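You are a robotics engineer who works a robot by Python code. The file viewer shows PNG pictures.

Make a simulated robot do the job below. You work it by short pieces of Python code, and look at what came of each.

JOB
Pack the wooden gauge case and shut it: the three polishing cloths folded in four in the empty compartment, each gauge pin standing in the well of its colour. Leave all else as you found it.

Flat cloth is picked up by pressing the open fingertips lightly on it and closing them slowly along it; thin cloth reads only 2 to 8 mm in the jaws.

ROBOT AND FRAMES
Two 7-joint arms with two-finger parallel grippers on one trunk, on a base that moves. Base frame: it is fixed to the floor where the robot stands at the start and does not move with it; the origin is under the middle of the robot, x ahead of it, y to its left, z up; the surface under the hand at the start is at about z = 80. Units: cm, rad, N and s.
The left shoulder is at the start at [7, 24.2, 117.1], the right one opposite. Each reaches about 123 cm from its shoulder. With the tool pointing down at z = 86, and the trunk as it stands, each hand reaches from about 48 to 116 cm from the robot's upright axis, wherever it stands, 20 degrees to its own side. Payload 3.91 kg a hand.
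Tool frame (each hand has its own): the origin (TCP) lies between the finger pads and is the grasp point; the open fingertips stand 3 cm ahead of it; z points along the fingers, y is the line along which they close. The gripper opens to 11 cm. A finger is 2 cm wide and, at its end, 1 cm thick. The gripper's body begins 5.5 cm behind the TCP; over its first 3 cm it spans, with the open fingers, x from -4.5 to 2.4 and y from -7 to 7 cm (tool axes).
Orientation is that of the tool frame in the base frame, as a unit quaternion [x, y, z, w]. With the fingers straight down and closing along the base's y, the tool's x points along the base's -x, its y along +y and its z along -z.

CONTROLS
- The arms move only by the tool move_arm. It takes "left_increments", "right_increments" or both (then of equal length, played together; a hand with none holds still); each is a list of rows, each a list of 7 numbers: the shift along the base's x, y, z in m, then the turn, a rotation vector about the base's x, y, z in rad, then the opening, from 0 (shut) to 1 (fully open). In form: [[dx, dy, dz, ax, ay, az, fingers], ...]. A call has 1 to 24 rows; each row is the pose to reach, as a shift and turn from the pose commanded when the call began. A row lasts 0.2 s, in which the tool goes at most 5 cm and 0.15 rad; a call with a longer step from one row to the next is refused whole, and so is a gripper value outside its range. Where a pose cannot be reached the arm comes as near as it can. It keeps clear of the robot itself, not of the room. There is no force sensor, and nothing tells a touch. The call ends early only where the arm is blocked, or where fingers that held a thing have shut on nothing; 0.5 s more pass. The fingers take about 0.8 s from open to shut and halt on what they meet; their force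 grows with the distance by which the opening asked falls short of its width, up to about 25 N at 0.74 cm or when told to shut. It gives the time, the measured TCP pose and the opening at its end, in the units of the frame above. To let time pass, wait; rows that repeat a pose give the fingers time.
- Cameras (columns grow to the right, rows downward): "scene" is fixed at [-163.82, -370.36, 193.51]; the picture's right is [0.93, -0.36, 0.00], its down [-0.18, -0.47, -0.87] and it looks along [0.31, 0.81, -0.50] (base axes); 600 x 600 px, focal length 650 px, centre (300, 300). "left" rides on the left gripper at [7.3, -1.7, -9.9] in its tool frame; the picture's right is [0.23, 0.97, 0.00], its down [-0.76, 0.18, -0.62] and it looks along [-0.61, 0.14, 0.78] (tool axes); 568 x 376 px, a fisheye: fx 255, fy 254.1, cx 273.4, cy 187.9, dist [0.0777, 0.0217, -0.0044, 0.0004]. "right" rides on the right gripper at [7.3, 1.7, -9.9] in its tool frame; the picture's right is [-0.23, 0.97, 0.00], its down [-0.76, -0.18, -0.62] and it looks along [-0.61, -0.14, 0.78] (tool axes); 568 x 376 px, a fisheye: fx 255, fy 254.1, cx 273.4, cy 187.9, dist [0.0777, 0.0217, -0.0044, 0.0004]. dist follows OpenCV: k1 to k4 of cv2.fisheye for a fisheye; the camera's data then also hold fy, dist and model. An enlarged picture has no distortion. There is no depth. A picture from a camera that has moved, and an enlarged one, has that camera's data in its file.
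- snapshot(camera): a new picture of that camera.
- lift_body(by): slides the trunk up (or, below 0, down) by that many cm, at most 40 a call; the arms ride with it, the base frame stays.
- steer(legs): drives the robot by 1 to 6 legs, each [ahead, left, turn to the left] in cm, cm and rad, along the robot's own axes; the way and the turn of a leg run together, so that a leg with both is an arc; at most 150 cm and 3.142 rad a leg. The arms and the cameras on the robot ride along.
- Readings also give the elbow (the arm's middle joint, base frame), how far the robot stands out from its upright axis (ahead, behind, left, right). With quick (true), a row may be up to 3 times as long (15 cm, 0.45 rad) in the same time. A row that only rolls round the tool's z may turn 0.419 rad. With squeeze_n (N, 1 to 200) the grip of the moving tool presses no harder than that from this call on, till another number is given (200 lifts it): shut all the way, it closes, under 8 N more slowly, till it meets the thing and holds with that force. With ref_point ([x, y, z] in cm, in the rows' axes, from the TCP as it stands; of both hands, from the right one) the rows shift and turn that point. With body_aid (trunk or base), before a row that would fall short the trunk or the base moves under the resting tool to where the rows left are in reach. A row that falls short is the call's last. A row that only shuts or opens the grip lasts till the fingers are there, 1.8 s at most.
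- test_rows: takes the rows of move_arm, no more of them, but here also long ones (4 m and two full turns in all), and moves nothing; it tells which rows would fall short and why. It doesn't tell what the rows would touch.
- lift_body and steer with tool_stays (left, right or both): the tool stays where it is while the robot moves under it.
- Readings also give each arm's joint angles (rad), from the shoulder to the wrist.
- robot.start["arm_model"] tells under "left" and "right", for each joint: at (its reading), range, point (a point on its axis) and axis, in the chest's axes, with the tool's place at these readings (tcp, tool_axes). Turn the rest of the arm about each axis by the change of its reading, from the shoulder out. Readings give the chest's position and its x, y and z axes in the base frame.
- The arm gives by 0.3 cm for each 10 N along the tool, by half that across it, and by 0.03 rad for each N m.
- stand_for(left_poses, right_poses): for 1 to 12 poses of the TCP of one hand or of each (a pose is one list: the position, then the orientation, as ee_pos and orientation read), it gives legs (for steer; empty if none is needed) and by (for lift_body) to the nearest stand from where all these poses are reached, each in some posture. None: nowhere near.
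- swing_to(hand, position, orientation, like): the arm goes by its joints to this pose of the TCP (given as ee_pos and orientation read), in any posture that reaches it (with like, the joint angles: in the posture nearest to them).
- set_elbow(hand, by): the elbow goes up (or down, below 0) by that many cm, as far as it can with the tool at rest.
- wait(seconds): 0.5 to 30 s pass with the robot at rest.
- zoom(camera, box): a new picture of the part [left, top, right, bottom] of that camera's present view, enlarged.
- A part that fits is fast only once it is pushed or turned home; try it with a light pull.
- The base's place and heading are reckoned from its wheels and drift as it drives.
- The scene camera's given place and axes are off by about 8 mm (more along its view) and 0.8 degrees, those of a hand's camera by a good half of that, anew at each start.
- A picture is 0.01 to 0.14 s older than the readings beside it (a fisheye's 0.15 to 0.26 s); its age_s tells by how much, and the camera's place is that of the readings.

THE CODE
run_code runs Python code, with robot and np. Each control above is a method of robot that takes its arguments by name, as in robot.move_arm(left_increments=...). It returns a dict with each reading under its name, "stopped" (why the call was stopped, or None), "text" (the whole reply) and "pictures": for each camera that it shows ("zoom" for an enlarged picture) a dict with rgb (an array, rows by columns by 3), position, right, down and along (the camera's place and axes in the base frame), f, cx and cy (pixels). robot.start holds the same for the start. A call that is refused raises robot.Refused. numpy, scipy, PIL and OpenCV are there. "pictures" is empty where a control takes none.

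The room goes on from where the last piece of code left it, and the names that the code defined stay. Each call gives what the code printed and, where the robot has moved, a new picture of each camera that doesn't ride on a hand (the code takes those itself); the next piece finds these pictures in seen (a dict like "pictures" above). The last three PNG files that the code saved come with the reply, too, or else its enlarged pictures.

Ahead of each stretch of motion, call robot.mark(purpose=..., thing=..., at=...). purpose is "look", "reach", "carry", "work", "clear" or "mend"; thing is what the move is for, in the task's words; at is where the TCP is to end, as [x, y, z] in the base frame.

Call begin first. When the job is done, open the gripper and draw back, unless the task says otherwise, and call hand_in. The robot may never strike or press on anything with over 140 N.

Request:
begin()

```text
The code runs in /workdir/runs/start0.
t: 0.0
left_ee_pos: [70.6, 26.64, 111.78]
left_orientation: [0.0, 1.0, 0.001, 0.0]
left_grip_width: 11.01
left_joint angles: [1.77, 0.965, -1.536, 1.963, -1.398, 1.707, -2.129]
left_elbow: [40.2, 66.6, 123.9]
right_ee_pos: [81.12, -36.01, 111.02]
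right_orientation: [0.0, 1.0, 0.0, 0.0]
right_grip_width: 11.01
right_joint angles: [1.765, 0.955, -1.581, 1.677, -1.449, 1.698, -2.41]
right_elbow: [40.7, -66.2, 123.7]
trunk travel left (down, up): [-61.6, 32.4]
robot x, y, heading: [0.07, 0.1, -0.002]
stands out: [87.0, 27.0, 75.0, 75.0]
chest position: [1.11, -0.03, 117.05]
chest axes: [[1.0, 0.0, -0.0095], [0.0, 1.0, 0.0003], [0.0095, -0.0003, 1.0]]
at 0 s; pictures: scene
```

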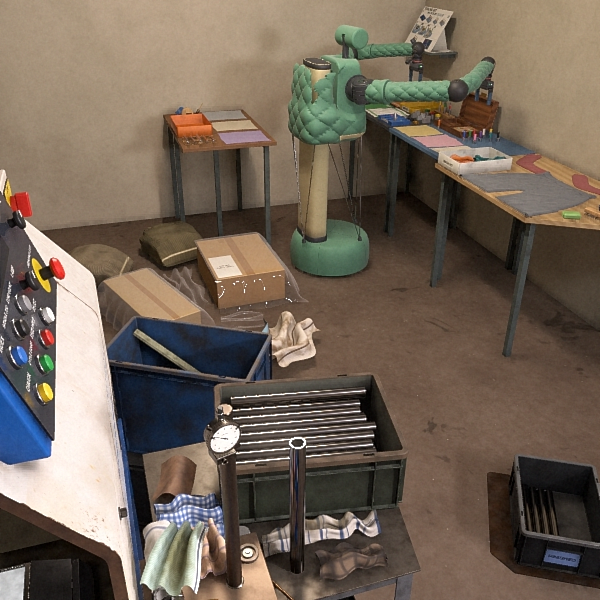

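```python
from PIL import Image
import json
def save(p,name):
    Image.fromarray(np.asarray(p['rgb']).astype('uint8')).save(name)
z=robot.zoom(camera='scene',box=[360,60,530,200])
print(z.keys()); print(z['text'])
save(z['pictures']['zoom'],'z.png')
L=robot.snapshot(camera='left'); R=robot.snapshot(camera='right')
print(L['pictures'].keys(), {k:v for k,v in L['pictures']['left'].items() if k!='rgb'})
save(L['pictures']['left'],'l.png'); save(R['pictures']['right'],'r.png')
print(robot.start.keys()); print(robot.start['arm_model'])
```

```text
dict_keys(['stopped', 'text', '3.53 times; it has an f, cx and cy of its own', 'pictures'])
3.53 times; it has an f, cx and cy of its own
dict_keys(['left']) {'position': array([ 63.25,  24.85, 121.64]), 'right': array([-2.273e-01,  9.738e-01,  7.000e-04]), 'down': array([0.7609, 0.1771, 0.6242]), 'along': array([ 0.6078,  0.1424, -0.7812]), 'f': 255.0, 'cx': 273.4, 'cy': 187.9, 'fy': 254.1, 'dist': array([ 0.0777,  0.0217, -0.0044,  0.0004]), 'model': 'fisheye', 'age_s': 0.175}
dict_keys(['stopped', 'text', 't', 'left_ee_pos', 'left_orientation', 'left_grip_width', 'left_joint angles', 'left_elbow', 'right_ee_pos', 'right_orientation', 'right_grip_width', 'right_joint angles', 'right_elbow', 'trunk travel left (down, up)', 'robot x, y, heading', 'stands out', 'chest position', 'chest axes', 'pictures', 'arm_model'])
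{'left': {'at': [1.76994, 0.96464, -1.53641, 1.96315, -1.39749, 1.70658, -2.12878], 'range': [[-1.15192, 2.96706], [-0.40143, 2.56563], [-2.56563, 2.56563], [0.03491, 2.51327], [-2.86234, 2.86234], [-2.00713, 2.00713], [-3.00197, 3.00197]], 'point': [[5.89, 15.62, 0.13], [5.89, 24.28, 0.12], [14.93, 37.62, 2.04], [38.99, 66.61, 7.25], [50.38, 55.2, 10.24], [68.12, 26.67, 15.11], [68.22, 26.68, 9.61]], 'axis': [[0.0, -1.0, 0.0003], [-0.2071, 0.0003, 0.9783], [-0.5574, -0.8218, -0.1178], [0.2347, -0.0199, -0.9719], [-0.5227, 0.8404, -0.1434], [0.8478, 0.5301, 0.0164], [-0.0182, -0.0018, 0.9998]], 'slides': [False, False, False, False, False, False, False], 'tcp': [68.47, 26.71, -3.89], 'tool_axes': [[-0.9998, -0.0007, -0.0182], [-0.0008, 1.0, 0.0018], [0.0182, 0.0018, -0.9998]]}, 'right': {'at': [1.76523, 0.954, -1.58214, 1.67726, -1.4488, 1.6989, -2.41082], 'range': [[-1.15192, 2.96706], [-0.40143, 2.56563], [-2.56563, 2.56563], [0.03491, 2.51327], [-2.86234, 2.86234], [-2.00713, 2.00713], [-3.00197, 3.00197]], 'point': [[5.89, -15.55, 0.14], [5.89, -24.22, 0.14], [15.08, -37.45, 2.04], [39.49, -66.18, 7.06], [53.66, -58.39, 9.8], [78.66, -35.93, 14.57], [78.76, -35.93, 9.07]], 'axis': [[0.0, -1.0, 0.0003], [0.2025, -0.0003, -0.9793], [0.5664, -0.8157, 0.1174], [-0.1935, 0.0068, 0.9811], [0.7363, 0.6618, 0.1407], [-0.6671, 0.7449, -0.0128], [0.0182, -0.0008, -0.9998]], 'slides': [False, False, False, False, False, False, False], 'tcp': [79.0, -35.94, -4.42], 'tool_axes': [[-0.9998, 0.0002, -0.0182], [0.0002, 1.0, -0.0008], [0.0182, -0.0008, -0.9998]]}}
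at 0 s; pictures: z.png, l.png, r.png
```

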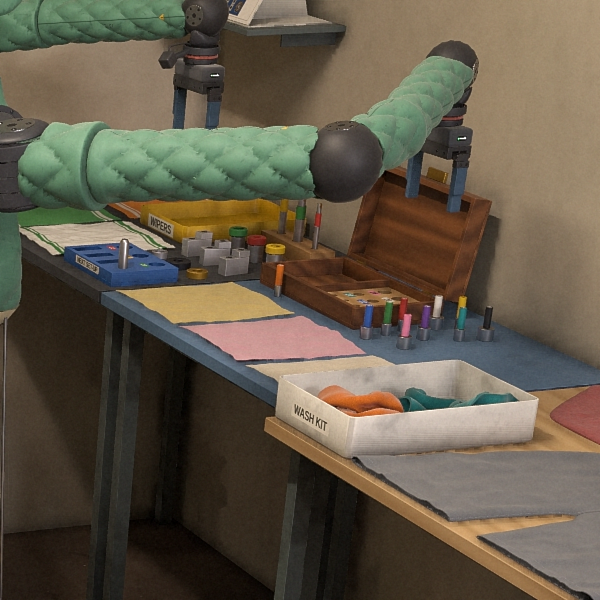

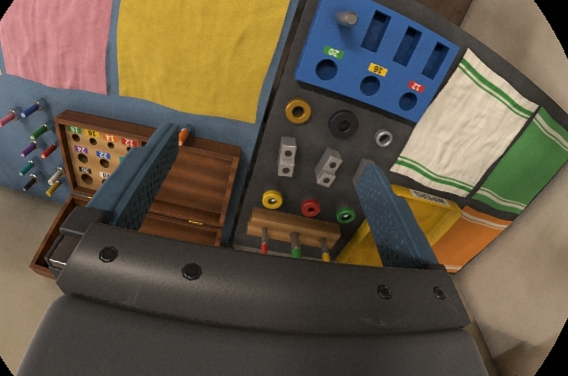

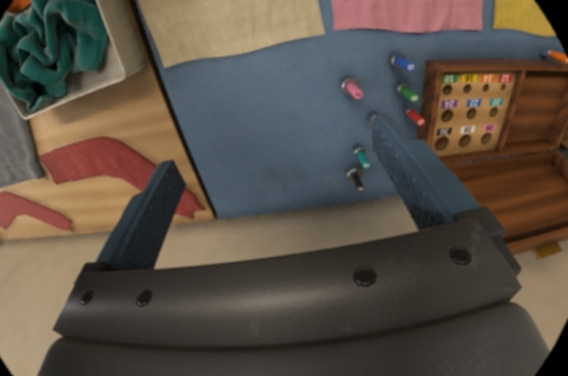

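```python
import cv2
from scipy.spatial.transform import Rotation as Rot
def proj(p,X):
    X=np.asarray(X,float); d=X-np.asarray(p['position'])
    x=d@np.asarray(p['right']); y=d@np.asarray(p['down']); z=d@np.asarray(p['along'])
    f=p['f']; fy=p.get('fy',f)
    if p.get('model')=='fisheye':
        r=np.hypot(x,y); th=np.arctan2(r,z); k=p['dist']
        td=th*(1+k[0]*th**2+k[1]*th**4+k[2]*th**6+k[3]*th**8)
        s=td/np.maximum(r,1e-9)
        return np.stack([p['cx']+f*x*s,p['cy']+fy*y*s],-1)
    return np.stack([p['cx']+f*x/z,p['cy']+fy*y/z],-1)
def ray(p,uv):
    u,v=uv; f=p['f']; fy=p.get('fy',f)
    x=(u-p['cx'])/f; y=(v-p['cy'])/fy
    if p.get('model')=='fisheye':
        td=np.hypot(x,y); k=p['dist']; th=td
        for i in range(20):
            g=th*(1+k[0]*th**2+k[1]*th**4+k[2]*th**6+k[3]*th**8)-td
            dg=1+3*k[0]*th**2+5*k[1]*th**4+7*k[2]*th**6+9*k[3]*th**8
            th-=g/dg
        s=np.sin(th)/max(td,1e-9); d=np.array([x*s,y*s,np.cos(th)])
    else: d=np.array([x,y,1.]); d/=np.linalg.norm(d)
    return d[0]*np.asarray(p['right'])+d[1]*np.asarray(p['down'])+d[2]*np.asarray(p['along'])
def onz(p,uv,z):
    d=ray(p,uv); o=np.asarray(p['position']); return o+d*(z-o[2])/d[2]
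def tri(obs):
    A=np.zeros((3,3)); b=np.zeros(3)
    for p,uv in obs:
        d=ray(p,uv); M=np.eye(3)-np.outer(d,d); A+=M; b+=M@np.asarray(p['position'])
    X=np.linalg.solve(A,b)
    return X,[float(np.linalg.norm(np.cross(X-np.asarray(p['position']),ray(p,uv)))) for p,uv in obs]
def ortho(p,z,x0,x1,y0,y1,s=12,grid=5,name=None):
    # image: up = +x, left=+y
    H=int((x1-x0)*s); W=int((y1-y0)*s)
    xs=x1-(np.arange(H)+.5)/s; ys=y1-(np.arange(W)+.5)/s
    X=np.stack([xs[:,None]+0*ys[None],ys[None]+0*xs[:,None],np.full((H,W),z)],-1)
    uv=proj(p,X).astype('float32')
    im=cv2.remap(np.asarray(p['rgb']).astype('uint8'),uv[...,0],uv[...,1],cv2.INTER_CUBIC)
    im=np.ascontiguousarray(im)
    if grid:
        ov=im.copy()
        for x in np.arange(np.ceil(x0/grid)*grid,x1,grid):
            r=int((x1-x)*s); cv2.line(ov,(0,r),(W,r),(255,255,255),1)
        for y in np.arange(np.ceil(y0/grid)*grid,y1,grid):
            c=int((y1-y)*s); cv2.line(ov,(c,0),(c,H),(255,255,255),1)
        im=cv2.addWeighted(im,0.75,ov,0.25,0)
        for x in np.arange(np.ceil(x0/grid)*grid,x1,grid):
            cv2.putText(im,'%g'%x,(2,int((x1-x)*s)-2),0,0.4,(255,255,0),1)
        for y in np.arange(np.ceil(y0/grid)*grid,y1,grid):
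            cv2.putText(im,'%g'%y,(int((y1-y)*s)+2,12),0,0.4,(255,255,0),1)
    if name: Image.fromarray(im).save(name)
    return im
L0=L['pictures']['left']; R0=R['pictures']['right']; S0=z['pictures']['zoom']
ortho(L0,80,40,110,-50,50,s=10,name='l.png'); ortho(R0,80,40,110,-70,30,s=10,name='r.png')
z2=robot.zoom(camera='scene',box=[425,90,525,190]); S1=z2['pictures']['zoom']; save(S1,'z.png')
print({k:v for k,v in S1.items() if k!='rgb'})
```

```text
{'position': array([-163.82, -370.36,  193.51]), 'right': array([ 0.9342, -0.3568,  0.    ]), 'down': array([-0.178 , -0.4661, -0.8667]), 'along': array([ 0.3092,  0.8096, -0.4989]), 'f': 3902.5, 'cx': -750.0, 'cy': 1260.0, 'age_s': 0.019}
at 0 s; pictures: l.png, r.png, z.png
```

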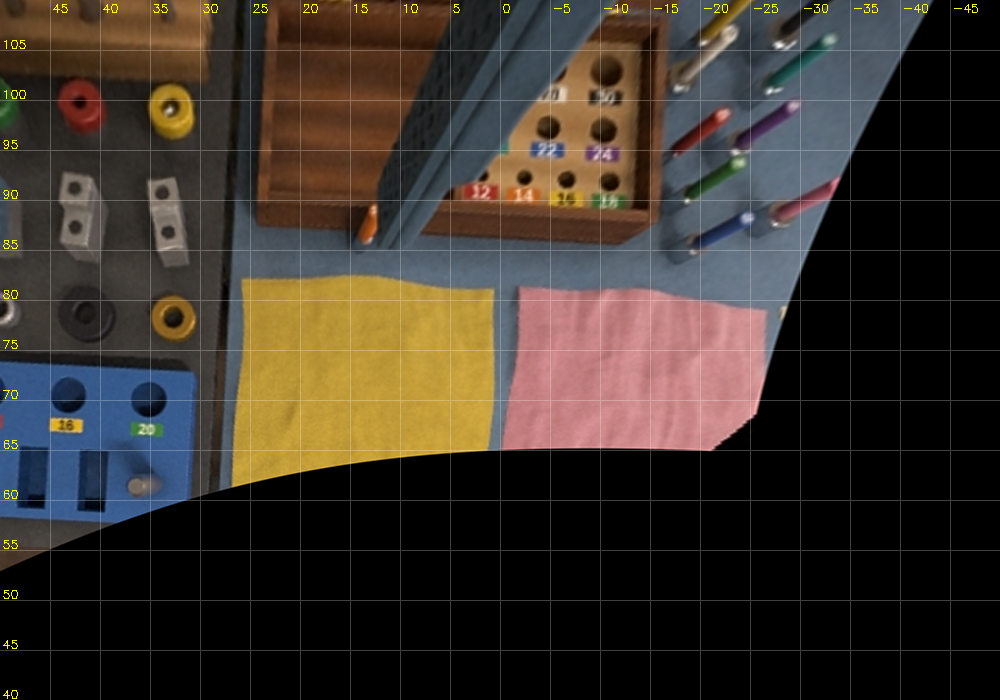

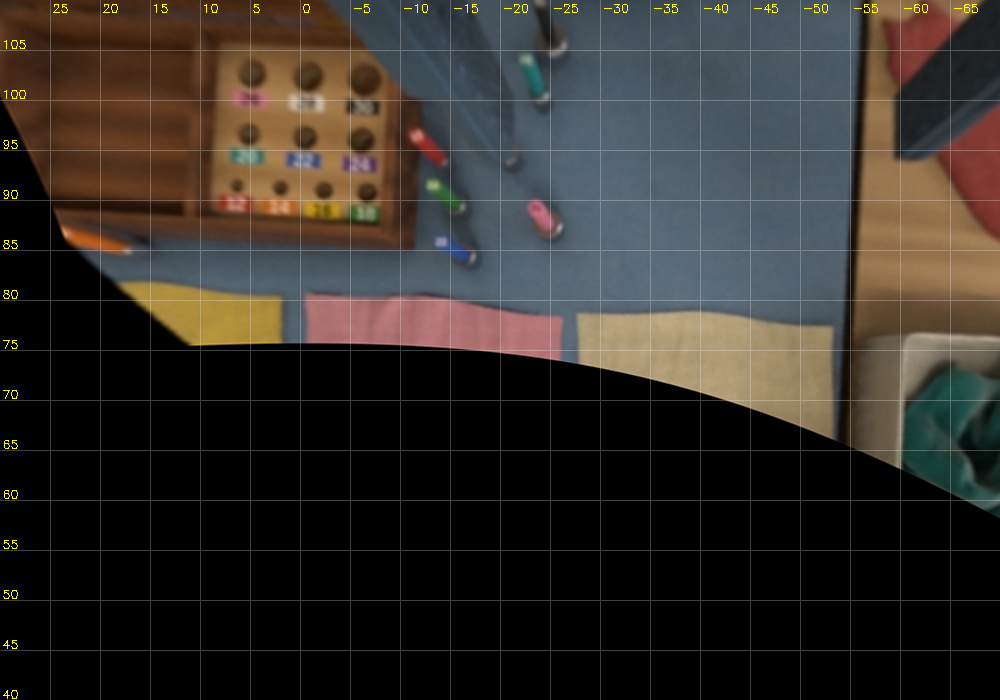

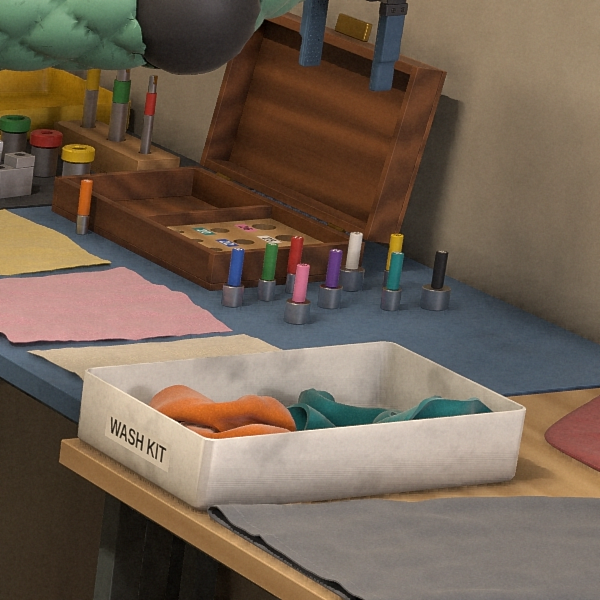

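```python
a=robot.zoom(camera='scene',box=[455,118,505,148]); Sp=a['pictures']['zoom']; save(Sp,'z.png')
a=robot.zoom(camera='left',box=[0,80,200,240]); Lz=a['pictures']['zoom']; save(Lz,'l.png')
a=robot.zoom(camera='right',box=[330,30,568,210]); Rz=a['pictures']['zoom']; save(Rz,'r.png')
for q in (Sp,Lz,Rz): print(q['rgb'].shape,{k:v for k,v in q.items() if k!='rgb'})
```

```text
(600, 600, 3) {'position': array([-163.82, -370.36,  193.51]), 'right': array([ 0.9342, -0.3568,  0.    ]), 'down': array([-0.178 , -0.4661, -0.8667]), 'along': array([ 0.3092,  0.8096, -0.4989]), 'f': 7804.9, 'cx': -1860.0, 'cy': 2304.0, 'age_s': 0.019}
(568, 568, 3) {'position': array([ 63.25,  24.85, 121.64]), 'right': array([-2.273e-01,  9.738e-01,  7.000e-04]), 'down': array([0.7609, 0.1771, 0.6242]), 'along': array([ 0.6078,  0.1424, -0.7812]), 'f': 436.3, 'cx': 696.5, 'cy': 358.3, 'age_s': 0.175}
(568, 568, 3) {'position': array([ 73.75, -34.31, 120.88]), 'right': array([ 0.2283,  0.9736, -0.0014]), 'down': array([ 0.7607, -0.1774,  0.6244]), 'along': array([ 0.6077, -0.1435, -0.7811]), 'f': 249.7, 'cx': 32.4, 'cy': 535.2, 'age_s': 0.165}
at 0 s; pictures: z.png, l.png, r.png
```

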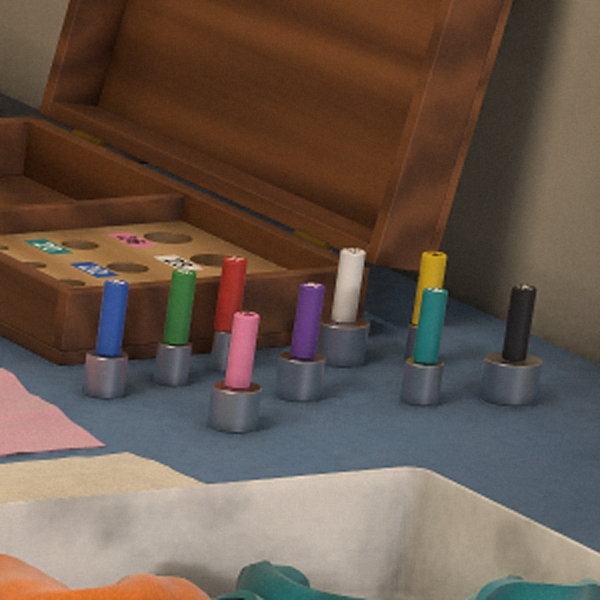

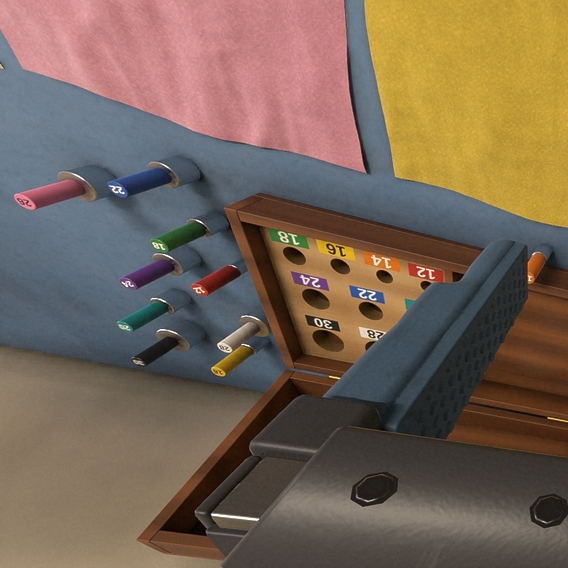

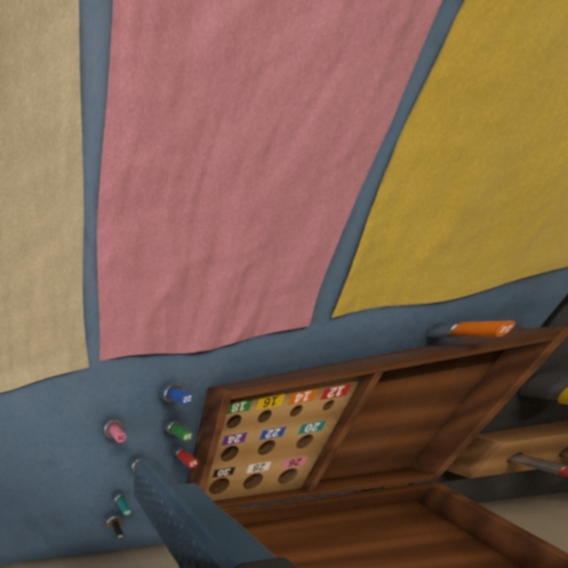

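```python
a=robot.zoom(camera='scene',box=[385,105,485,175]); Sc=a['pictures']['zoom']; save(Sc,'z.png')
a=robot.zoom(camera='left',box=[0,0,330,130]); Lc=a['pictures']['zoom']; save(Lc,'l.png')
a=robot.zoom(camera='right',box=[120,0,568,100]); Rc=a['pictures']['zoom']; save(Rc,'r.png')
for q in (Sc,Lc,Rc): print(q['rgb'].shape,{k:v for k,v in q.items() if k in('f','cx','cy')})
```

```text
(600, 600, 3) {'f': 3902.5, 'cx': -510.0, 'cy': 1260.0}
(568, 568, 3) {'f': 236.1, 'cx': 506.2, 'cy': 506.2}
(568, 568, 3) {'f': 194.5, 'cx': 150.9, 'cy': 416.7}
at 0 s; pictures: z.png, l.png, r.png
```

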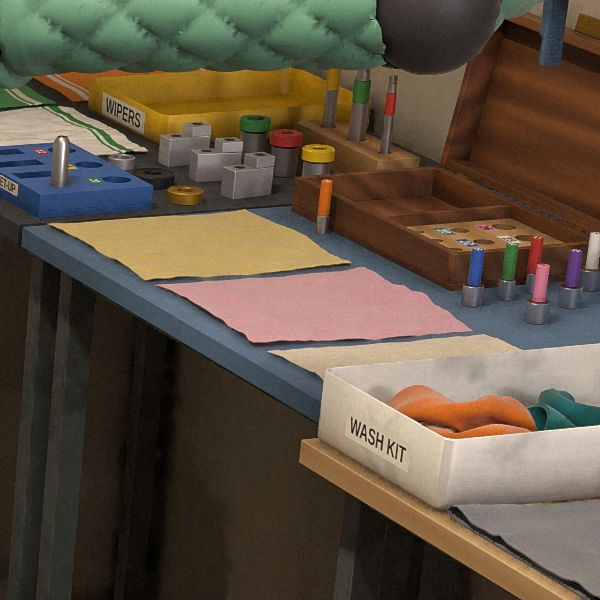

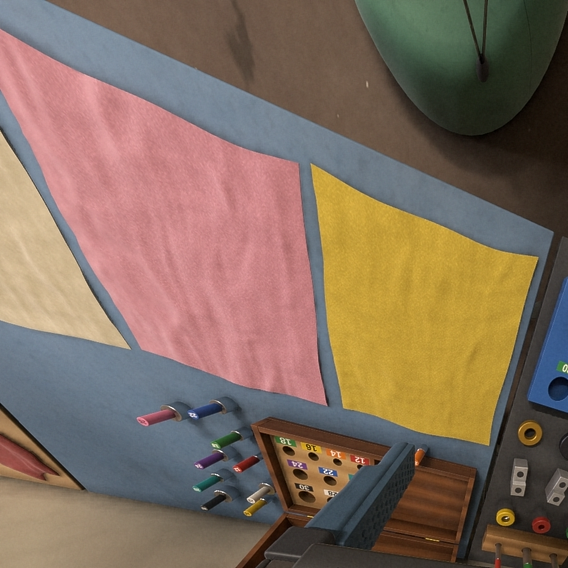

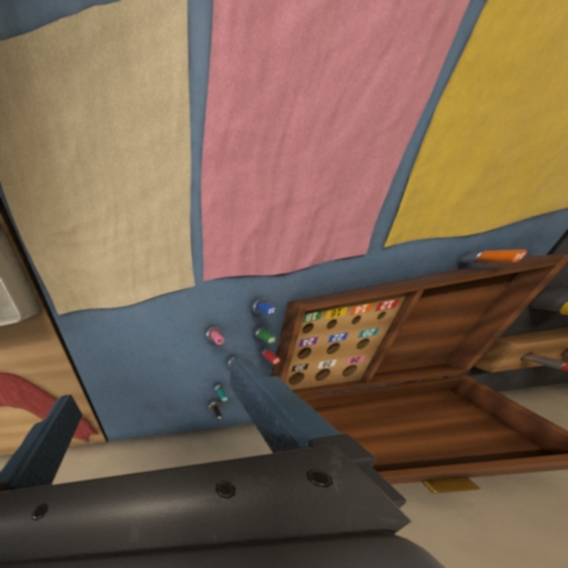

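```python
a=robot.zoom(camera='right',box=[0,0,568,60]); Rc2=a['pictures']['zoom']
print({k:v for k,v in Rc2.items() if k in('f','cx','cy')})
ortho(Lc,80,45,115,-60,40,s=11,name='l.png'); ortho(Rc2,80,45,115,-60,40,s=11,name='r.png');ortho(Sc,80,45,115,-60,40,s=11,name='z.png')
```

```text
{'f': 132.5, 'cx': 283.8, 'cy': 283.8}
at 0 s; pictures: l.png, r.png, z.png
```

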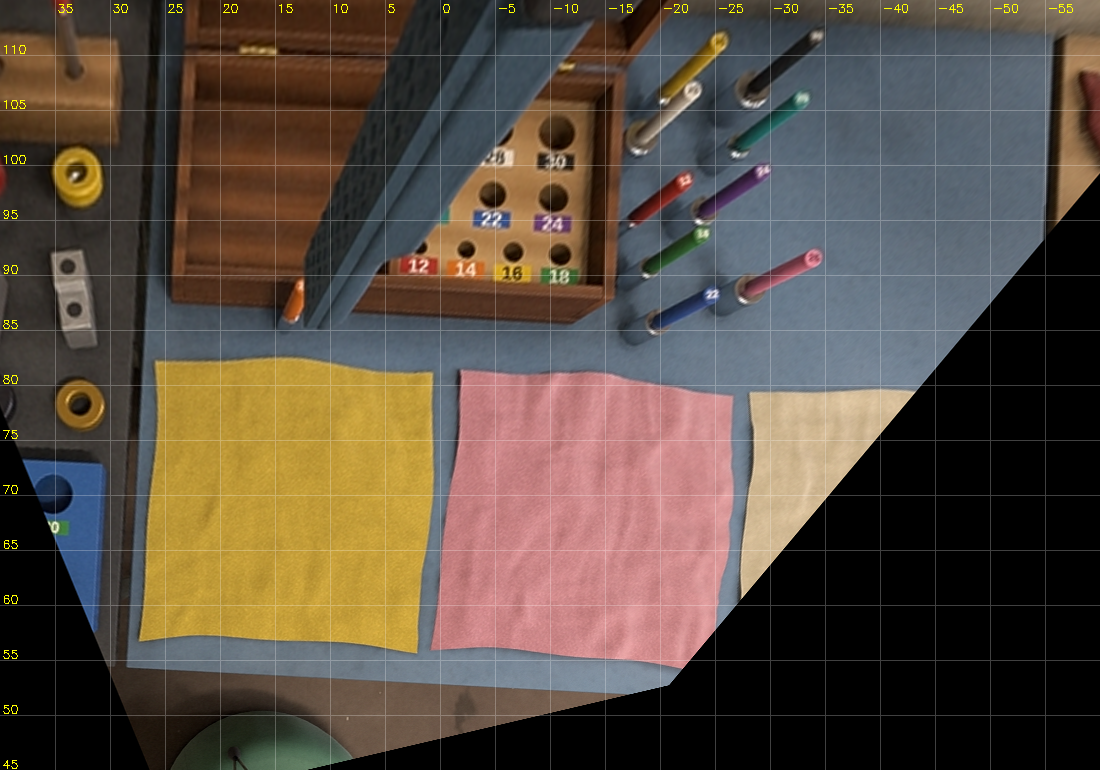

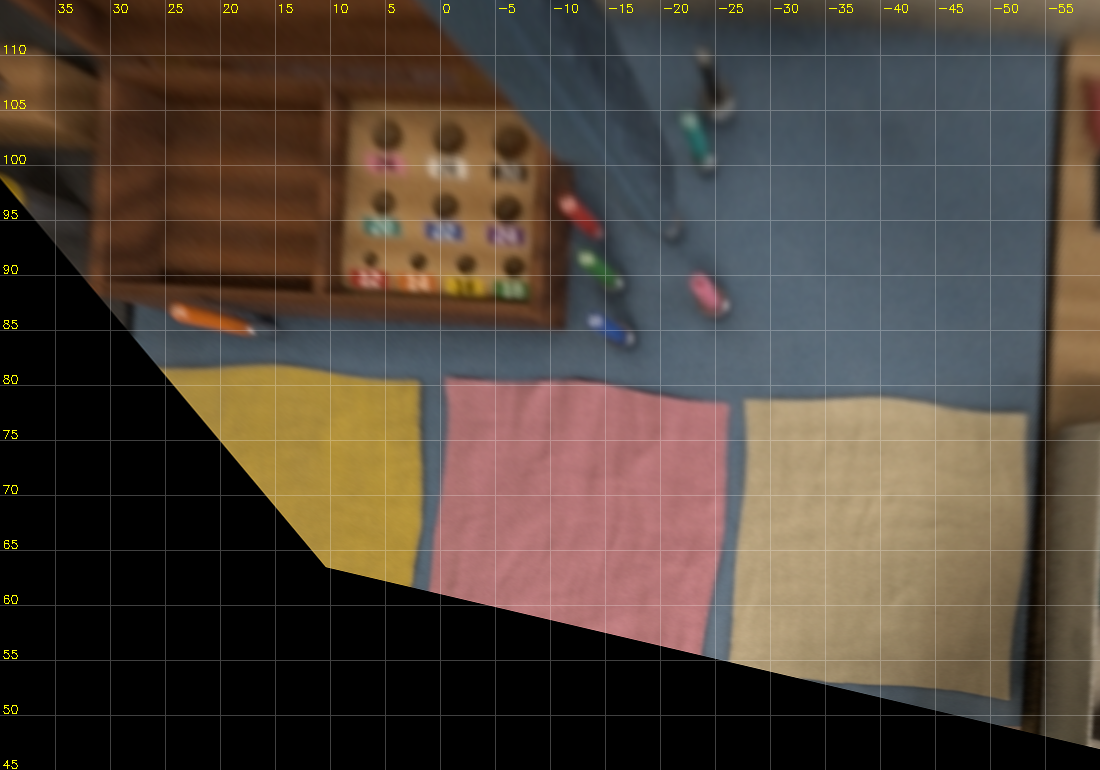

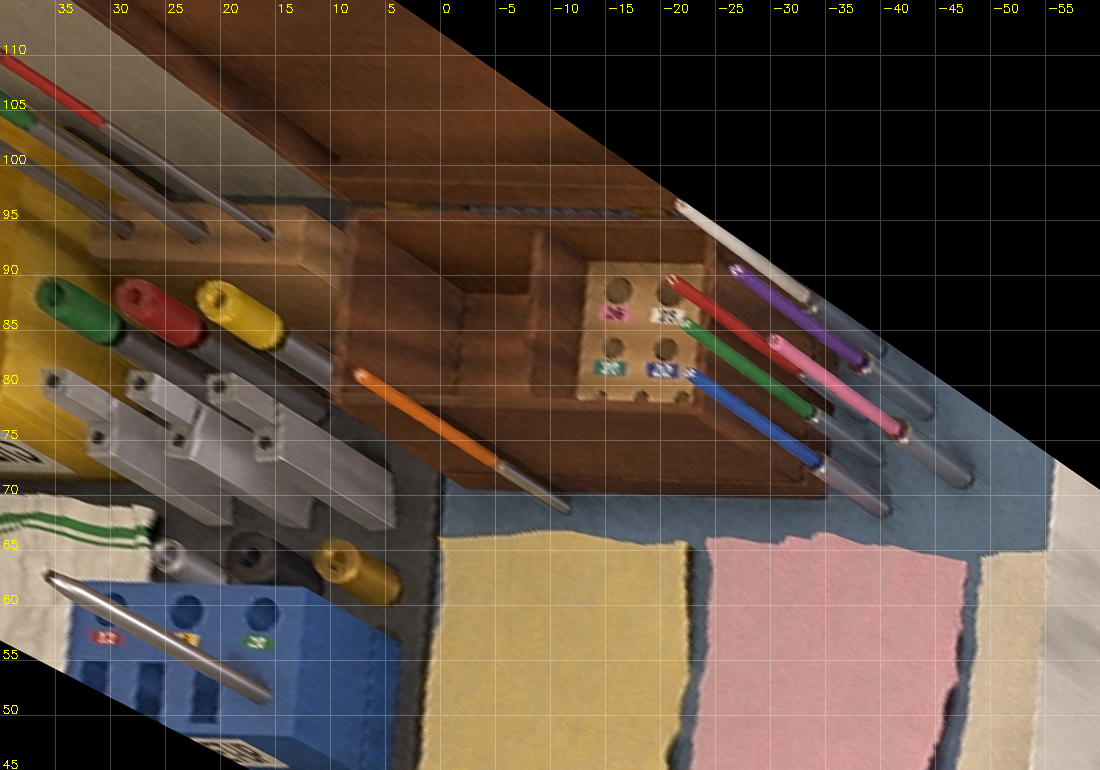

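```python
import time,pickle
ST={'left':(np.array(robot.start['left_ee_pos']),np.array(robot.start['left_orientation'])),
    'right':(np.array(robot.start['right_ee_pos']),np.array(robot.start['right_orientation']))}
print(ST)
def snap(cam):
    p=robot.snapshot(camera=cam)['pictures'][cam]; p['cam']=cam; return p
def zoom_at(cam,base,X,half):
    X=np.asarray(X,float); d=np.linalg.norm(X-base['position'])
    uv=proj(base,X); r=max(half/d*base['f'],8)
    W,H=base['rgb'].shape[1],base['rgb'].shape[0]
    box=[uv[0]-r,uv[1]-r,uv[0]+r,uv[1]+r]
    box=[float(np.clip(box[0],0,W-10)),float(np.clip(box[1],0,H-10)),float(np.clip(box[2],10,W)),float(np.clip(box[3],10,H))]
    p=robot.zoom(camera=cam,box=[int(round(b)) for b in box])['pictures']['zoom']; p['cam']=cam; return p
def tile(ps,name,cols=2,sc=1):
    ims=[np.asarray(p['rgb'] if isinstance(p,dict) else p).astype('uint8') for p in ps]
    h=max(i.shape[0] for i in ims); w=max(i.shape[1] for i in ims)
    rows=(len(ims)+cols-1)//cols; out=np.zeros((rows*h,cols*w,3),'uint8')
    for k,i in enumerate(ims): out[(k//cols)*h:(k//cols)*h+i.shape[0],(k%cols)*w:(k%cols)*w+i.shape[1]]=i
    if sc!=1: out=cv2.resize(out,None,fx=sc,fy=sc,interpolation=cv2.INTER_CUBIC if sc>1 else cv2.INTER_AREA)
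    Image.fromarray(out).save(name)
L0['cam']='left';R0['cam']='right'
t0=time.time()
V0={'left':[zoom_at('left',L0,X,h) for X,h in [((94,-5,83),8),((93,-20,84),9),((85,14,84),7),((96,20,84),10)]],
    'right':[zoom_at('right',R0,X,h) for X,h in [((94,-3,83),8),((93,-20,84),10),((85,14,84),7),((96,14,84),9)]]}
print(time.time()-t0)
tile(V0['left'],'l.png'); tile(V0['right'],'r.png')
for c in V0:
    for q in V0[c]: print(c,{k:v for k,v in q.items() if k in('f','cx','cy')})
```

```text
{'left': (array([ 70.6 ,  26.64, 111.78]), array([0.   , 1.   , 0.001, 0.   ])), 'right': (array([ 81.12, -36.01, 111.02]), array([0., 1., 0., 0.]))}
4.316532135009766
left {'f': 1315.8, 'cx': 1378.4, 'cy': 476.3}
left {'f': 980.8, 'cx': 1517.1, 'cy': 513.9}
left {'f': 1538.1, 'cx': 887.7, 'cy': 632.5}
left {'f': 1328.6, 'cx': 630.7, 'cy': 266.3}
right {'f': 1008.2, 'cx': -704.7, 'cy': 682.7}
right {'f': 957.9, 'cx': -211.8, 'cy': 585.5}
right {'f': 356.5, 'cx': -196.8, 'cy': 764.4}
right {'f': 804.3, 'cx': -919.8, 'cy': 640.1}
at 0 s; pictures: l.png, r.png
```

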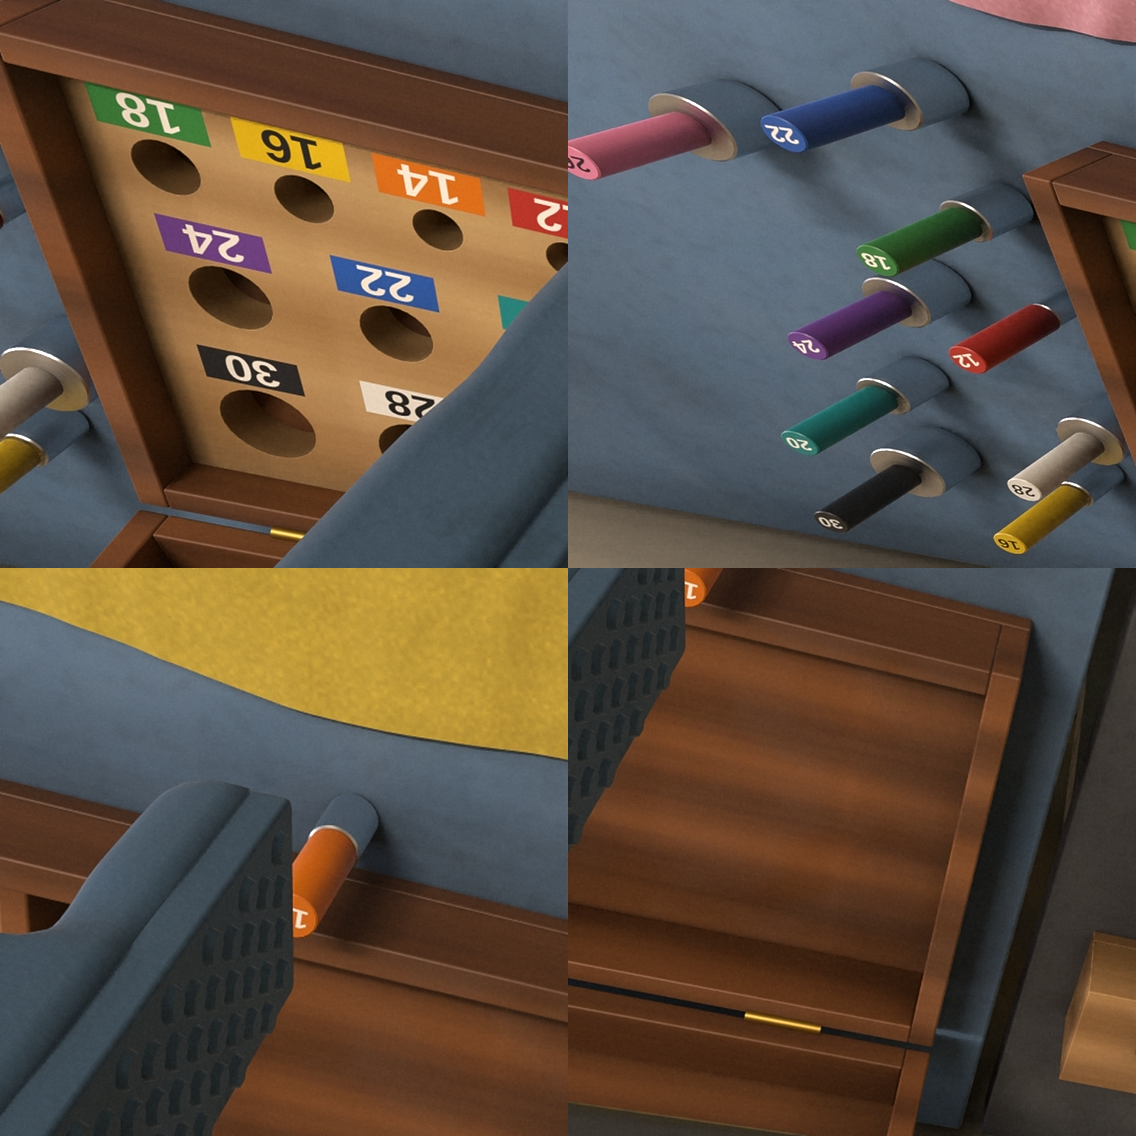

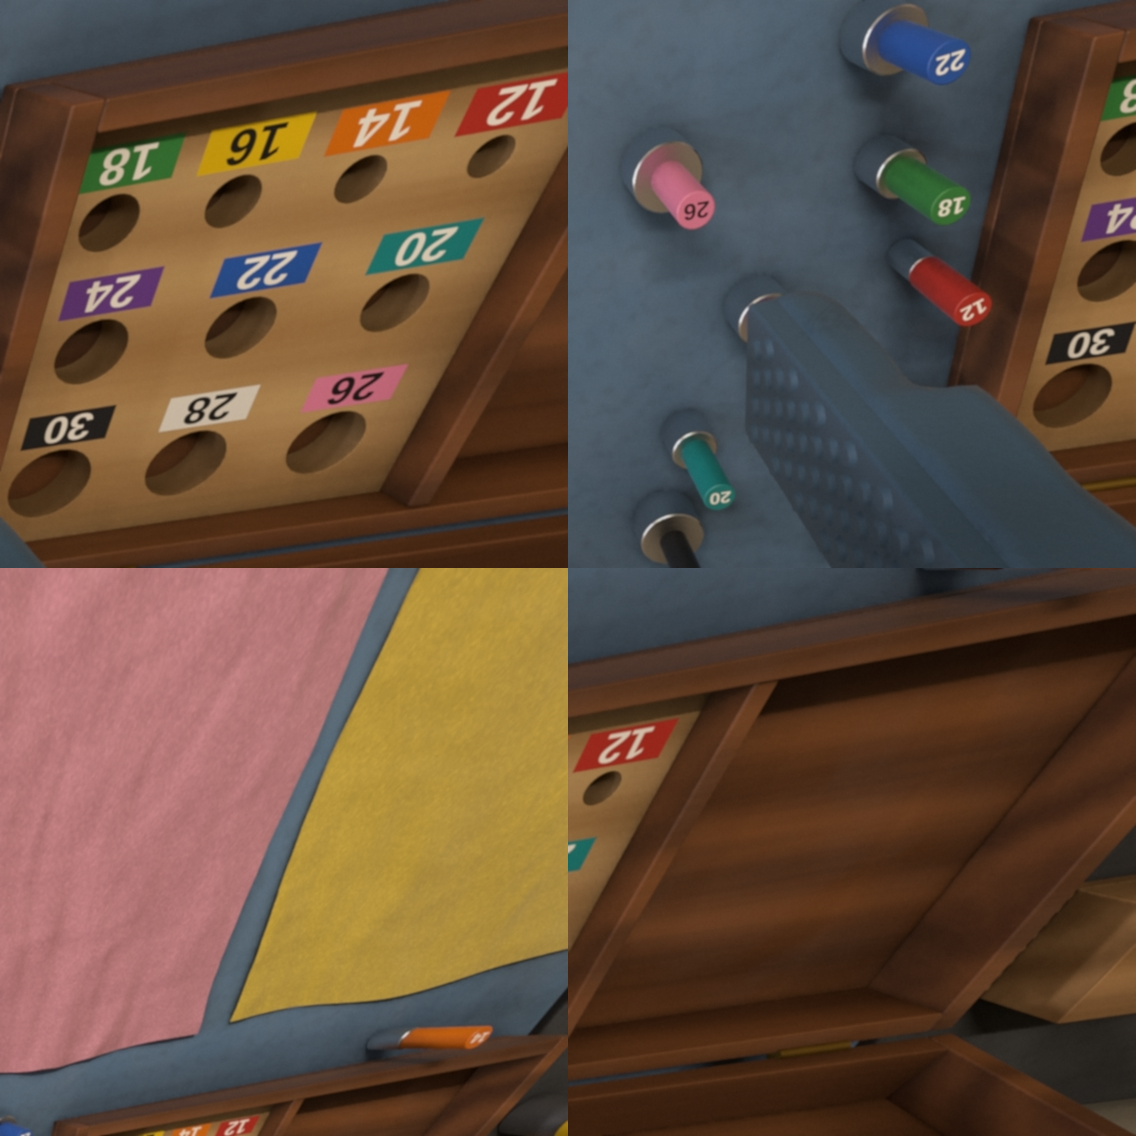

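```python
l=V0['left']; r=V0['right']
O=568
obs={
 'top_blue':[(l[1],(783-O,133)),(r[1],(950-O,63))],
 'top_green':[(l[1],(877-O,261)),(r[1],(951-O,206))],
 'top_red':[(l[1],(967-O,360)),(r[1],(973-O,309))],
 'top_teal':[(l[1],(799-O,442)),(r[1],(720-O,497))],
 'w18':[(l[0],(166,167)),(r[0],(109,222))],
 'w16':[(l[0],(304,198)),(r[0],(233,201))],
 'w14':[(l[0],(438,229)),(r[0],(361,179))],
 'w24':[(l[0],(230,297)),(r[0],(91,351))],
 'w22':[(l[0],(396,333)),(r[0],(241,327))],
 'w30':[(l[0],(268,423)),(r[0],(49,483))],
 'caseFRtop':[(l[1],(1024-O,176)),(r[1],(1061-O,33))],
 'yFR':[(Lc,(342,407)),(Rc,(385,247))],
 'pFL':[(Lc,(326,406)),(Rc,(368,256))],
 'pFR':[(Lc,(141,349)),(Rc,(204,279))],
 'bFL':[(Lc,(130,349)),(Rc,(194,286))],
}
for k,o in obs.items():
    X,e=tri(o); print(k,X.round(2),np.round(e,2))
```

```text
top_blue [ 84.21 -17.11  86.34] [0.17 0.17]
top_green [ 88.97 -16.4   86.31] [0.16 0.16]
top_red [ 93.11 -15.05  86.32] [0.12 0.12]
top_teal [ 99.6  -24.27  86.18] [0.04 0.04]
w18 [89.77 -8.43 82.79] [0.16 0.16]
w16 [89.96 -4.43 82.83] [0.13 0.13]
w14 [90.15 -0.42 82.89] [0.11 0.11]
w24 [94.6  -7.9  82.79] [0.1 0.1]
w22 [94.84 -2.69 82.85] [0.09 0.09]
w30 [100.23  -8.21  82.75] [0.05 0.05]
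caseFRtop [ 85.24 -12.1   83.64] [0.49 0.49]
yFR [80.43  1.2  81.11] [0.13 0.13]
pFL [80.87 -1.15 81.38] [0.01 0.01]
pFR [ 78.44 -26.05  80.5 ] [0.35 0.35]
bFL [ 78.96 -27.79  80.35] [0.25 0.25]
at 0 s; pictures: none, as the robot has not moved
```

```python
a=robot.zoom(camera='scene',box=[395,30,445,85]); b=robot.zoom(camera='scene',box=[460,55,515,110])
tile([a['pictures']['zoom'],b['pictures']['zoom']],'z.png')
from scipy.spatial.transform import Slerp
CMD={h:[ST[h][0].astype(float).copy(),Rot.from_quat(ST[h][1]),1.0] for h in ST}
LAST=robot.start
def ori(yaw=0,tilt=0,lean=None):
    # yaw about base z from default (deg); tilt (deg) about tool y: + leans the hand's body away from its camera side
    R=Rot.from_euler('z',yaw,degrees=True)*Rot.from_quat([0,1,0,0])*Rot.from_euler('y',tilt,degrees=True)
    if lean is not None: R=Rot.from_rotvec(np.radians(lean))*R
    return R
def rows_from(h,poses):
    p0,R0_,g0=CMD[h]
    return [[*((np.asarray(p)-p0)/100),*(R*R0_.inv()).as_rotvec(),float(np.clip(g/11.0,0,1))] for p,R,g in poses]
def cur(h): return (CMD[h][0].copy(),CMD[h][1],CMD[h][2]*11.0)
def path(h,wps,n=None,v=4.0,w=0.13,ease=True,smooth=True,start=None):
    # wps: list of (pos,R or None,opening cm or None); resampled into rows
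    P=[start or cur(h)]
    for p,R,g in wps: P.append((np.asarray(p,float) if p is not None else P[-1][0],R if R is not None else P[-1][1],g if g is not None else P[-1][2]))
    d=[max(np.linalg.norm(P[i+1][0]-P[i][0])/v,(P[i+1][1]*P[i][1].inv()).magnitude()/w,1e-3) for i in range(len(P)-1)]
    s=np.concatenate([[0],np.cumsum(d)])
    if n is None: n=int(np.ceil(s[-1]*(1.15 if ease else 1)))+(1 if ease else 0)
    u=np.arange(1,n+1)/n
    if ease and n>2:
        vv=np.minimum(1,np.minimum((np.arange(n)+1)/2.0,(n-np.arange(n))/2.0)); u=np.cumsum(vv)/vv.sum()
    t=np.minimum(u*s[-1],s[-1])
    pos=np.array([p[0] for p in P])
    if smooth and len(P)>2:
        from scipy.interpolate import PchipInterpolator
        pp=PchipInterpolator(s,pos)(t)
    else: pp=np.stack([np.interp(t,s,pos[:,k]) for k in range(3)],1)
    RR=Slerp(s,Rot.concatenate([p[1] for p in P]))(t); gg=np.interp(t,s,[p[2] for p in P])
    return [(pp[i],RR[i],gg[i]) for i in range(n)]
def show(r):
    print('t',r.get('t'),'stopped',r.get('stopped'))
    for h in('left','right'):
        p=np.array(r[h+'_ee_pos']); R=Rot.from_quat(r[h+'_orientation'])
        print(' ',h,p,'err',(p-CMD[h][0]).round(2),'rot',np.degrees((R*CMD[h][1].inv()).as_rotvec()).round(1),'grip',r[h+'_grip_width'])
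def run(left=None,right=None,quiet=False,**kw):
    global LAST
    n=max(len(left or []),len(right or []))
    if left and len(left)<n: left=left+[left[-1]]*(n-len(left))
    if right and len(right)<n: right=right+[right[-1]]*(n-len(right))
    k=int(np.ceil(n/24)); sz=int(np.ceil(n/k))
    for i in range(0,n,sz):
        a={}
        if left: a['left_increments']=rows_from('left',left[i:i+sz])
        if right: a['right_increments']=rows_from('right',right[i:i+sz])
        r=robot.move_arm(**a,**kw); LAST=r
        for h,q in(('left',left),('right',right)):
            if q: e=q[i:i+sz][-1]; CMD[h]=[np.array(e[0],float),e[1],e[2]/11.0]
        if r['stopped']: print('STOPPED',r['text']); break
    if not quiet: show(r)
    return r
def test(left=None,right=None):
    a={}
    if left: a['left_increments']=rows_from('left',left)
    if right: a['right_increments']=rows_from('right',right)
    r=robot.test_rows(**a); print(r['text']); return r
for t in (0,8):
    print(ori(90,t).as_matrix().round(2).T)
    test(left=path('left',[((69.3,24.0,90),ori(90,t),5),((69.3,24.0,83),None,5)],n=20),right=path('right',[((68.7,4.4,90),ori(-90,t),5),((68.7,4.4,83),None,5)],n=20))
```

```text
[[-0. -1. -0.]
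 [-1.  0.  0.]
 [ 0.  0. -1.]]
every row is in reach
[[-0.   -0.99  0.14]
 [-1.    0.   -0.  ]
 [-0.   -0.14 -0.99]]
every row is in reach
at 0 s; pictures: scene, z.png
```

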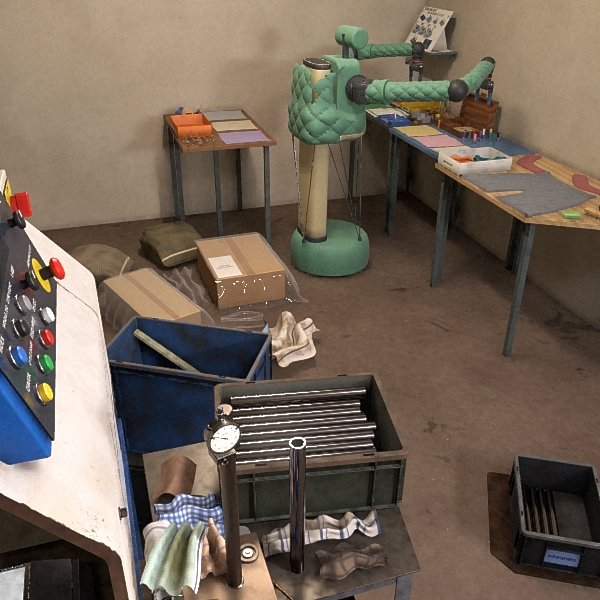

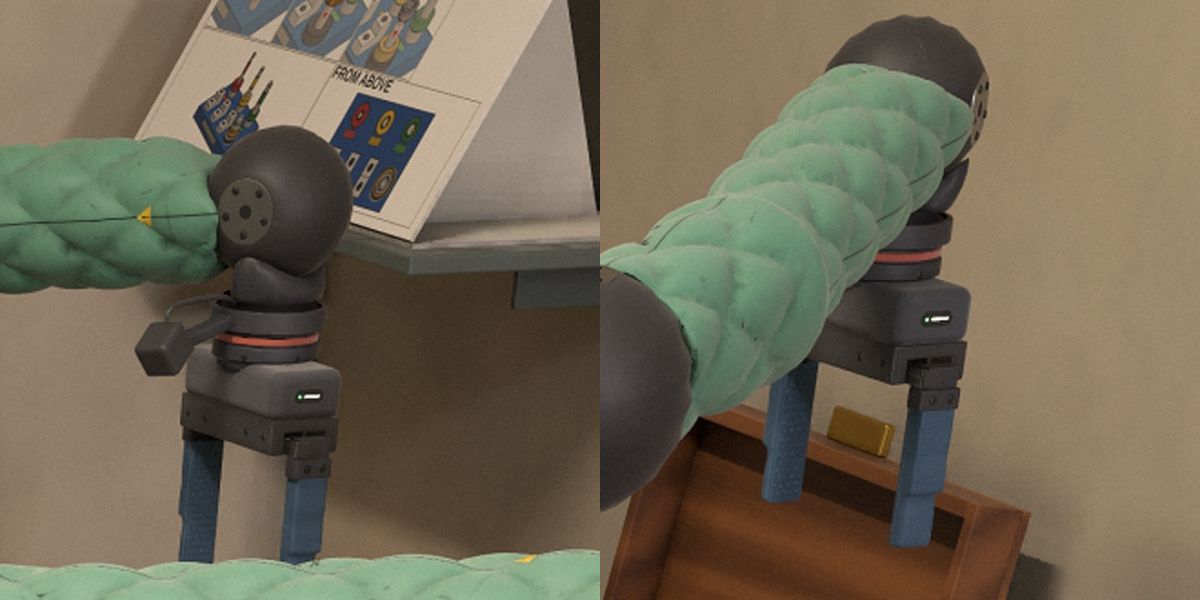

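```python
def tcp_for(tip,R): return np.asarray(tip,float)-3.0*R.as_matrix()[:,2]
RL=ori(87,10); RR_=ori(-93,10)
pl=tcp_for((69.3,24.2,88),RL); pr=tcp_for((68.3,4.0,88),RR_)
print(pl,pr)
robot.mark(purpose='reach',thing='yellow polishing cloth',at=[float(v) for v in pl])
a=path('left',[(pl,RL,5.0)],n=16)
b=path('right',[((72,-8,101),ori(-62,7),7),(pr,RR_,5.0)],n=16)
r=run(a,b)
print(r['left_joint angles'],r['right_joint angles'],r['pictures'].keys())
L1=snap('left'); R1=snap('right')
tile([L1,R1],'l.png')
```

```text
[69.32726413 24.7202306  90.95442326] [68.27273587  3.4797694  90.95442326]
t 4.8 stopped None
  left [69.16 24.72 91.06] err [-0.17 -0.    0.11] rot [-0.1 -0.1  0.1] grip 4.9
  right [68.15  3.42 91.09] err [-0.12 -0.06  0.14] rot [-0.1 -0.1  0.1] grip 4.9
[1.546, 1.009, -1.67, 2.021, -1.543, 1.321, -0.621] [1.573, 0.531, -1.7, 1.943, -1.607, 1.274, -0.11] dict_keys([])
at 5 s; pictures: scene, l.png
```

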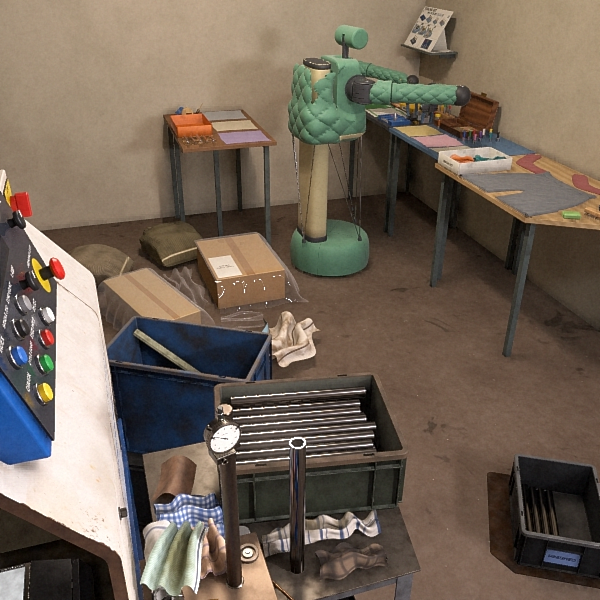

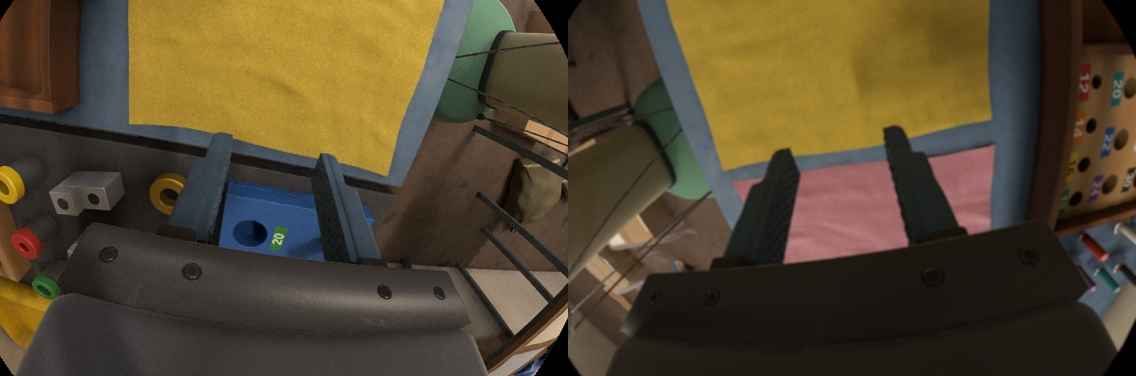

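```python
V1={'left':[zoom_at('left',L1,X,h) for X,h in [((82,26,80),5),((57,27,80),5),((86,21,83),6),((70,33,82),7)]],
    'right':[zoom_at('right',R1,X,h) for X,h in [((80.7,0,80),5),((55.8,1.5,80),5),((93,-1,83),8),((90,-17,84),7)]]}
V1['left'].append(robot.zoom(camera='left',box=[60,0,480,200])['pictures']['zoom']); V1['left'][-1]['cam']='left'
V1['right'].append(robot.zoom(camera='right',box=[60,0,480,200])['pictures']['zoom']); V1['right'][-1]['cam']='right'
tile(V1['left'],'l.png',cols=3); tile(V1['right'],'r.png',cols=3)
```

```text
at 5 s; pictures: l.png, r.png
```

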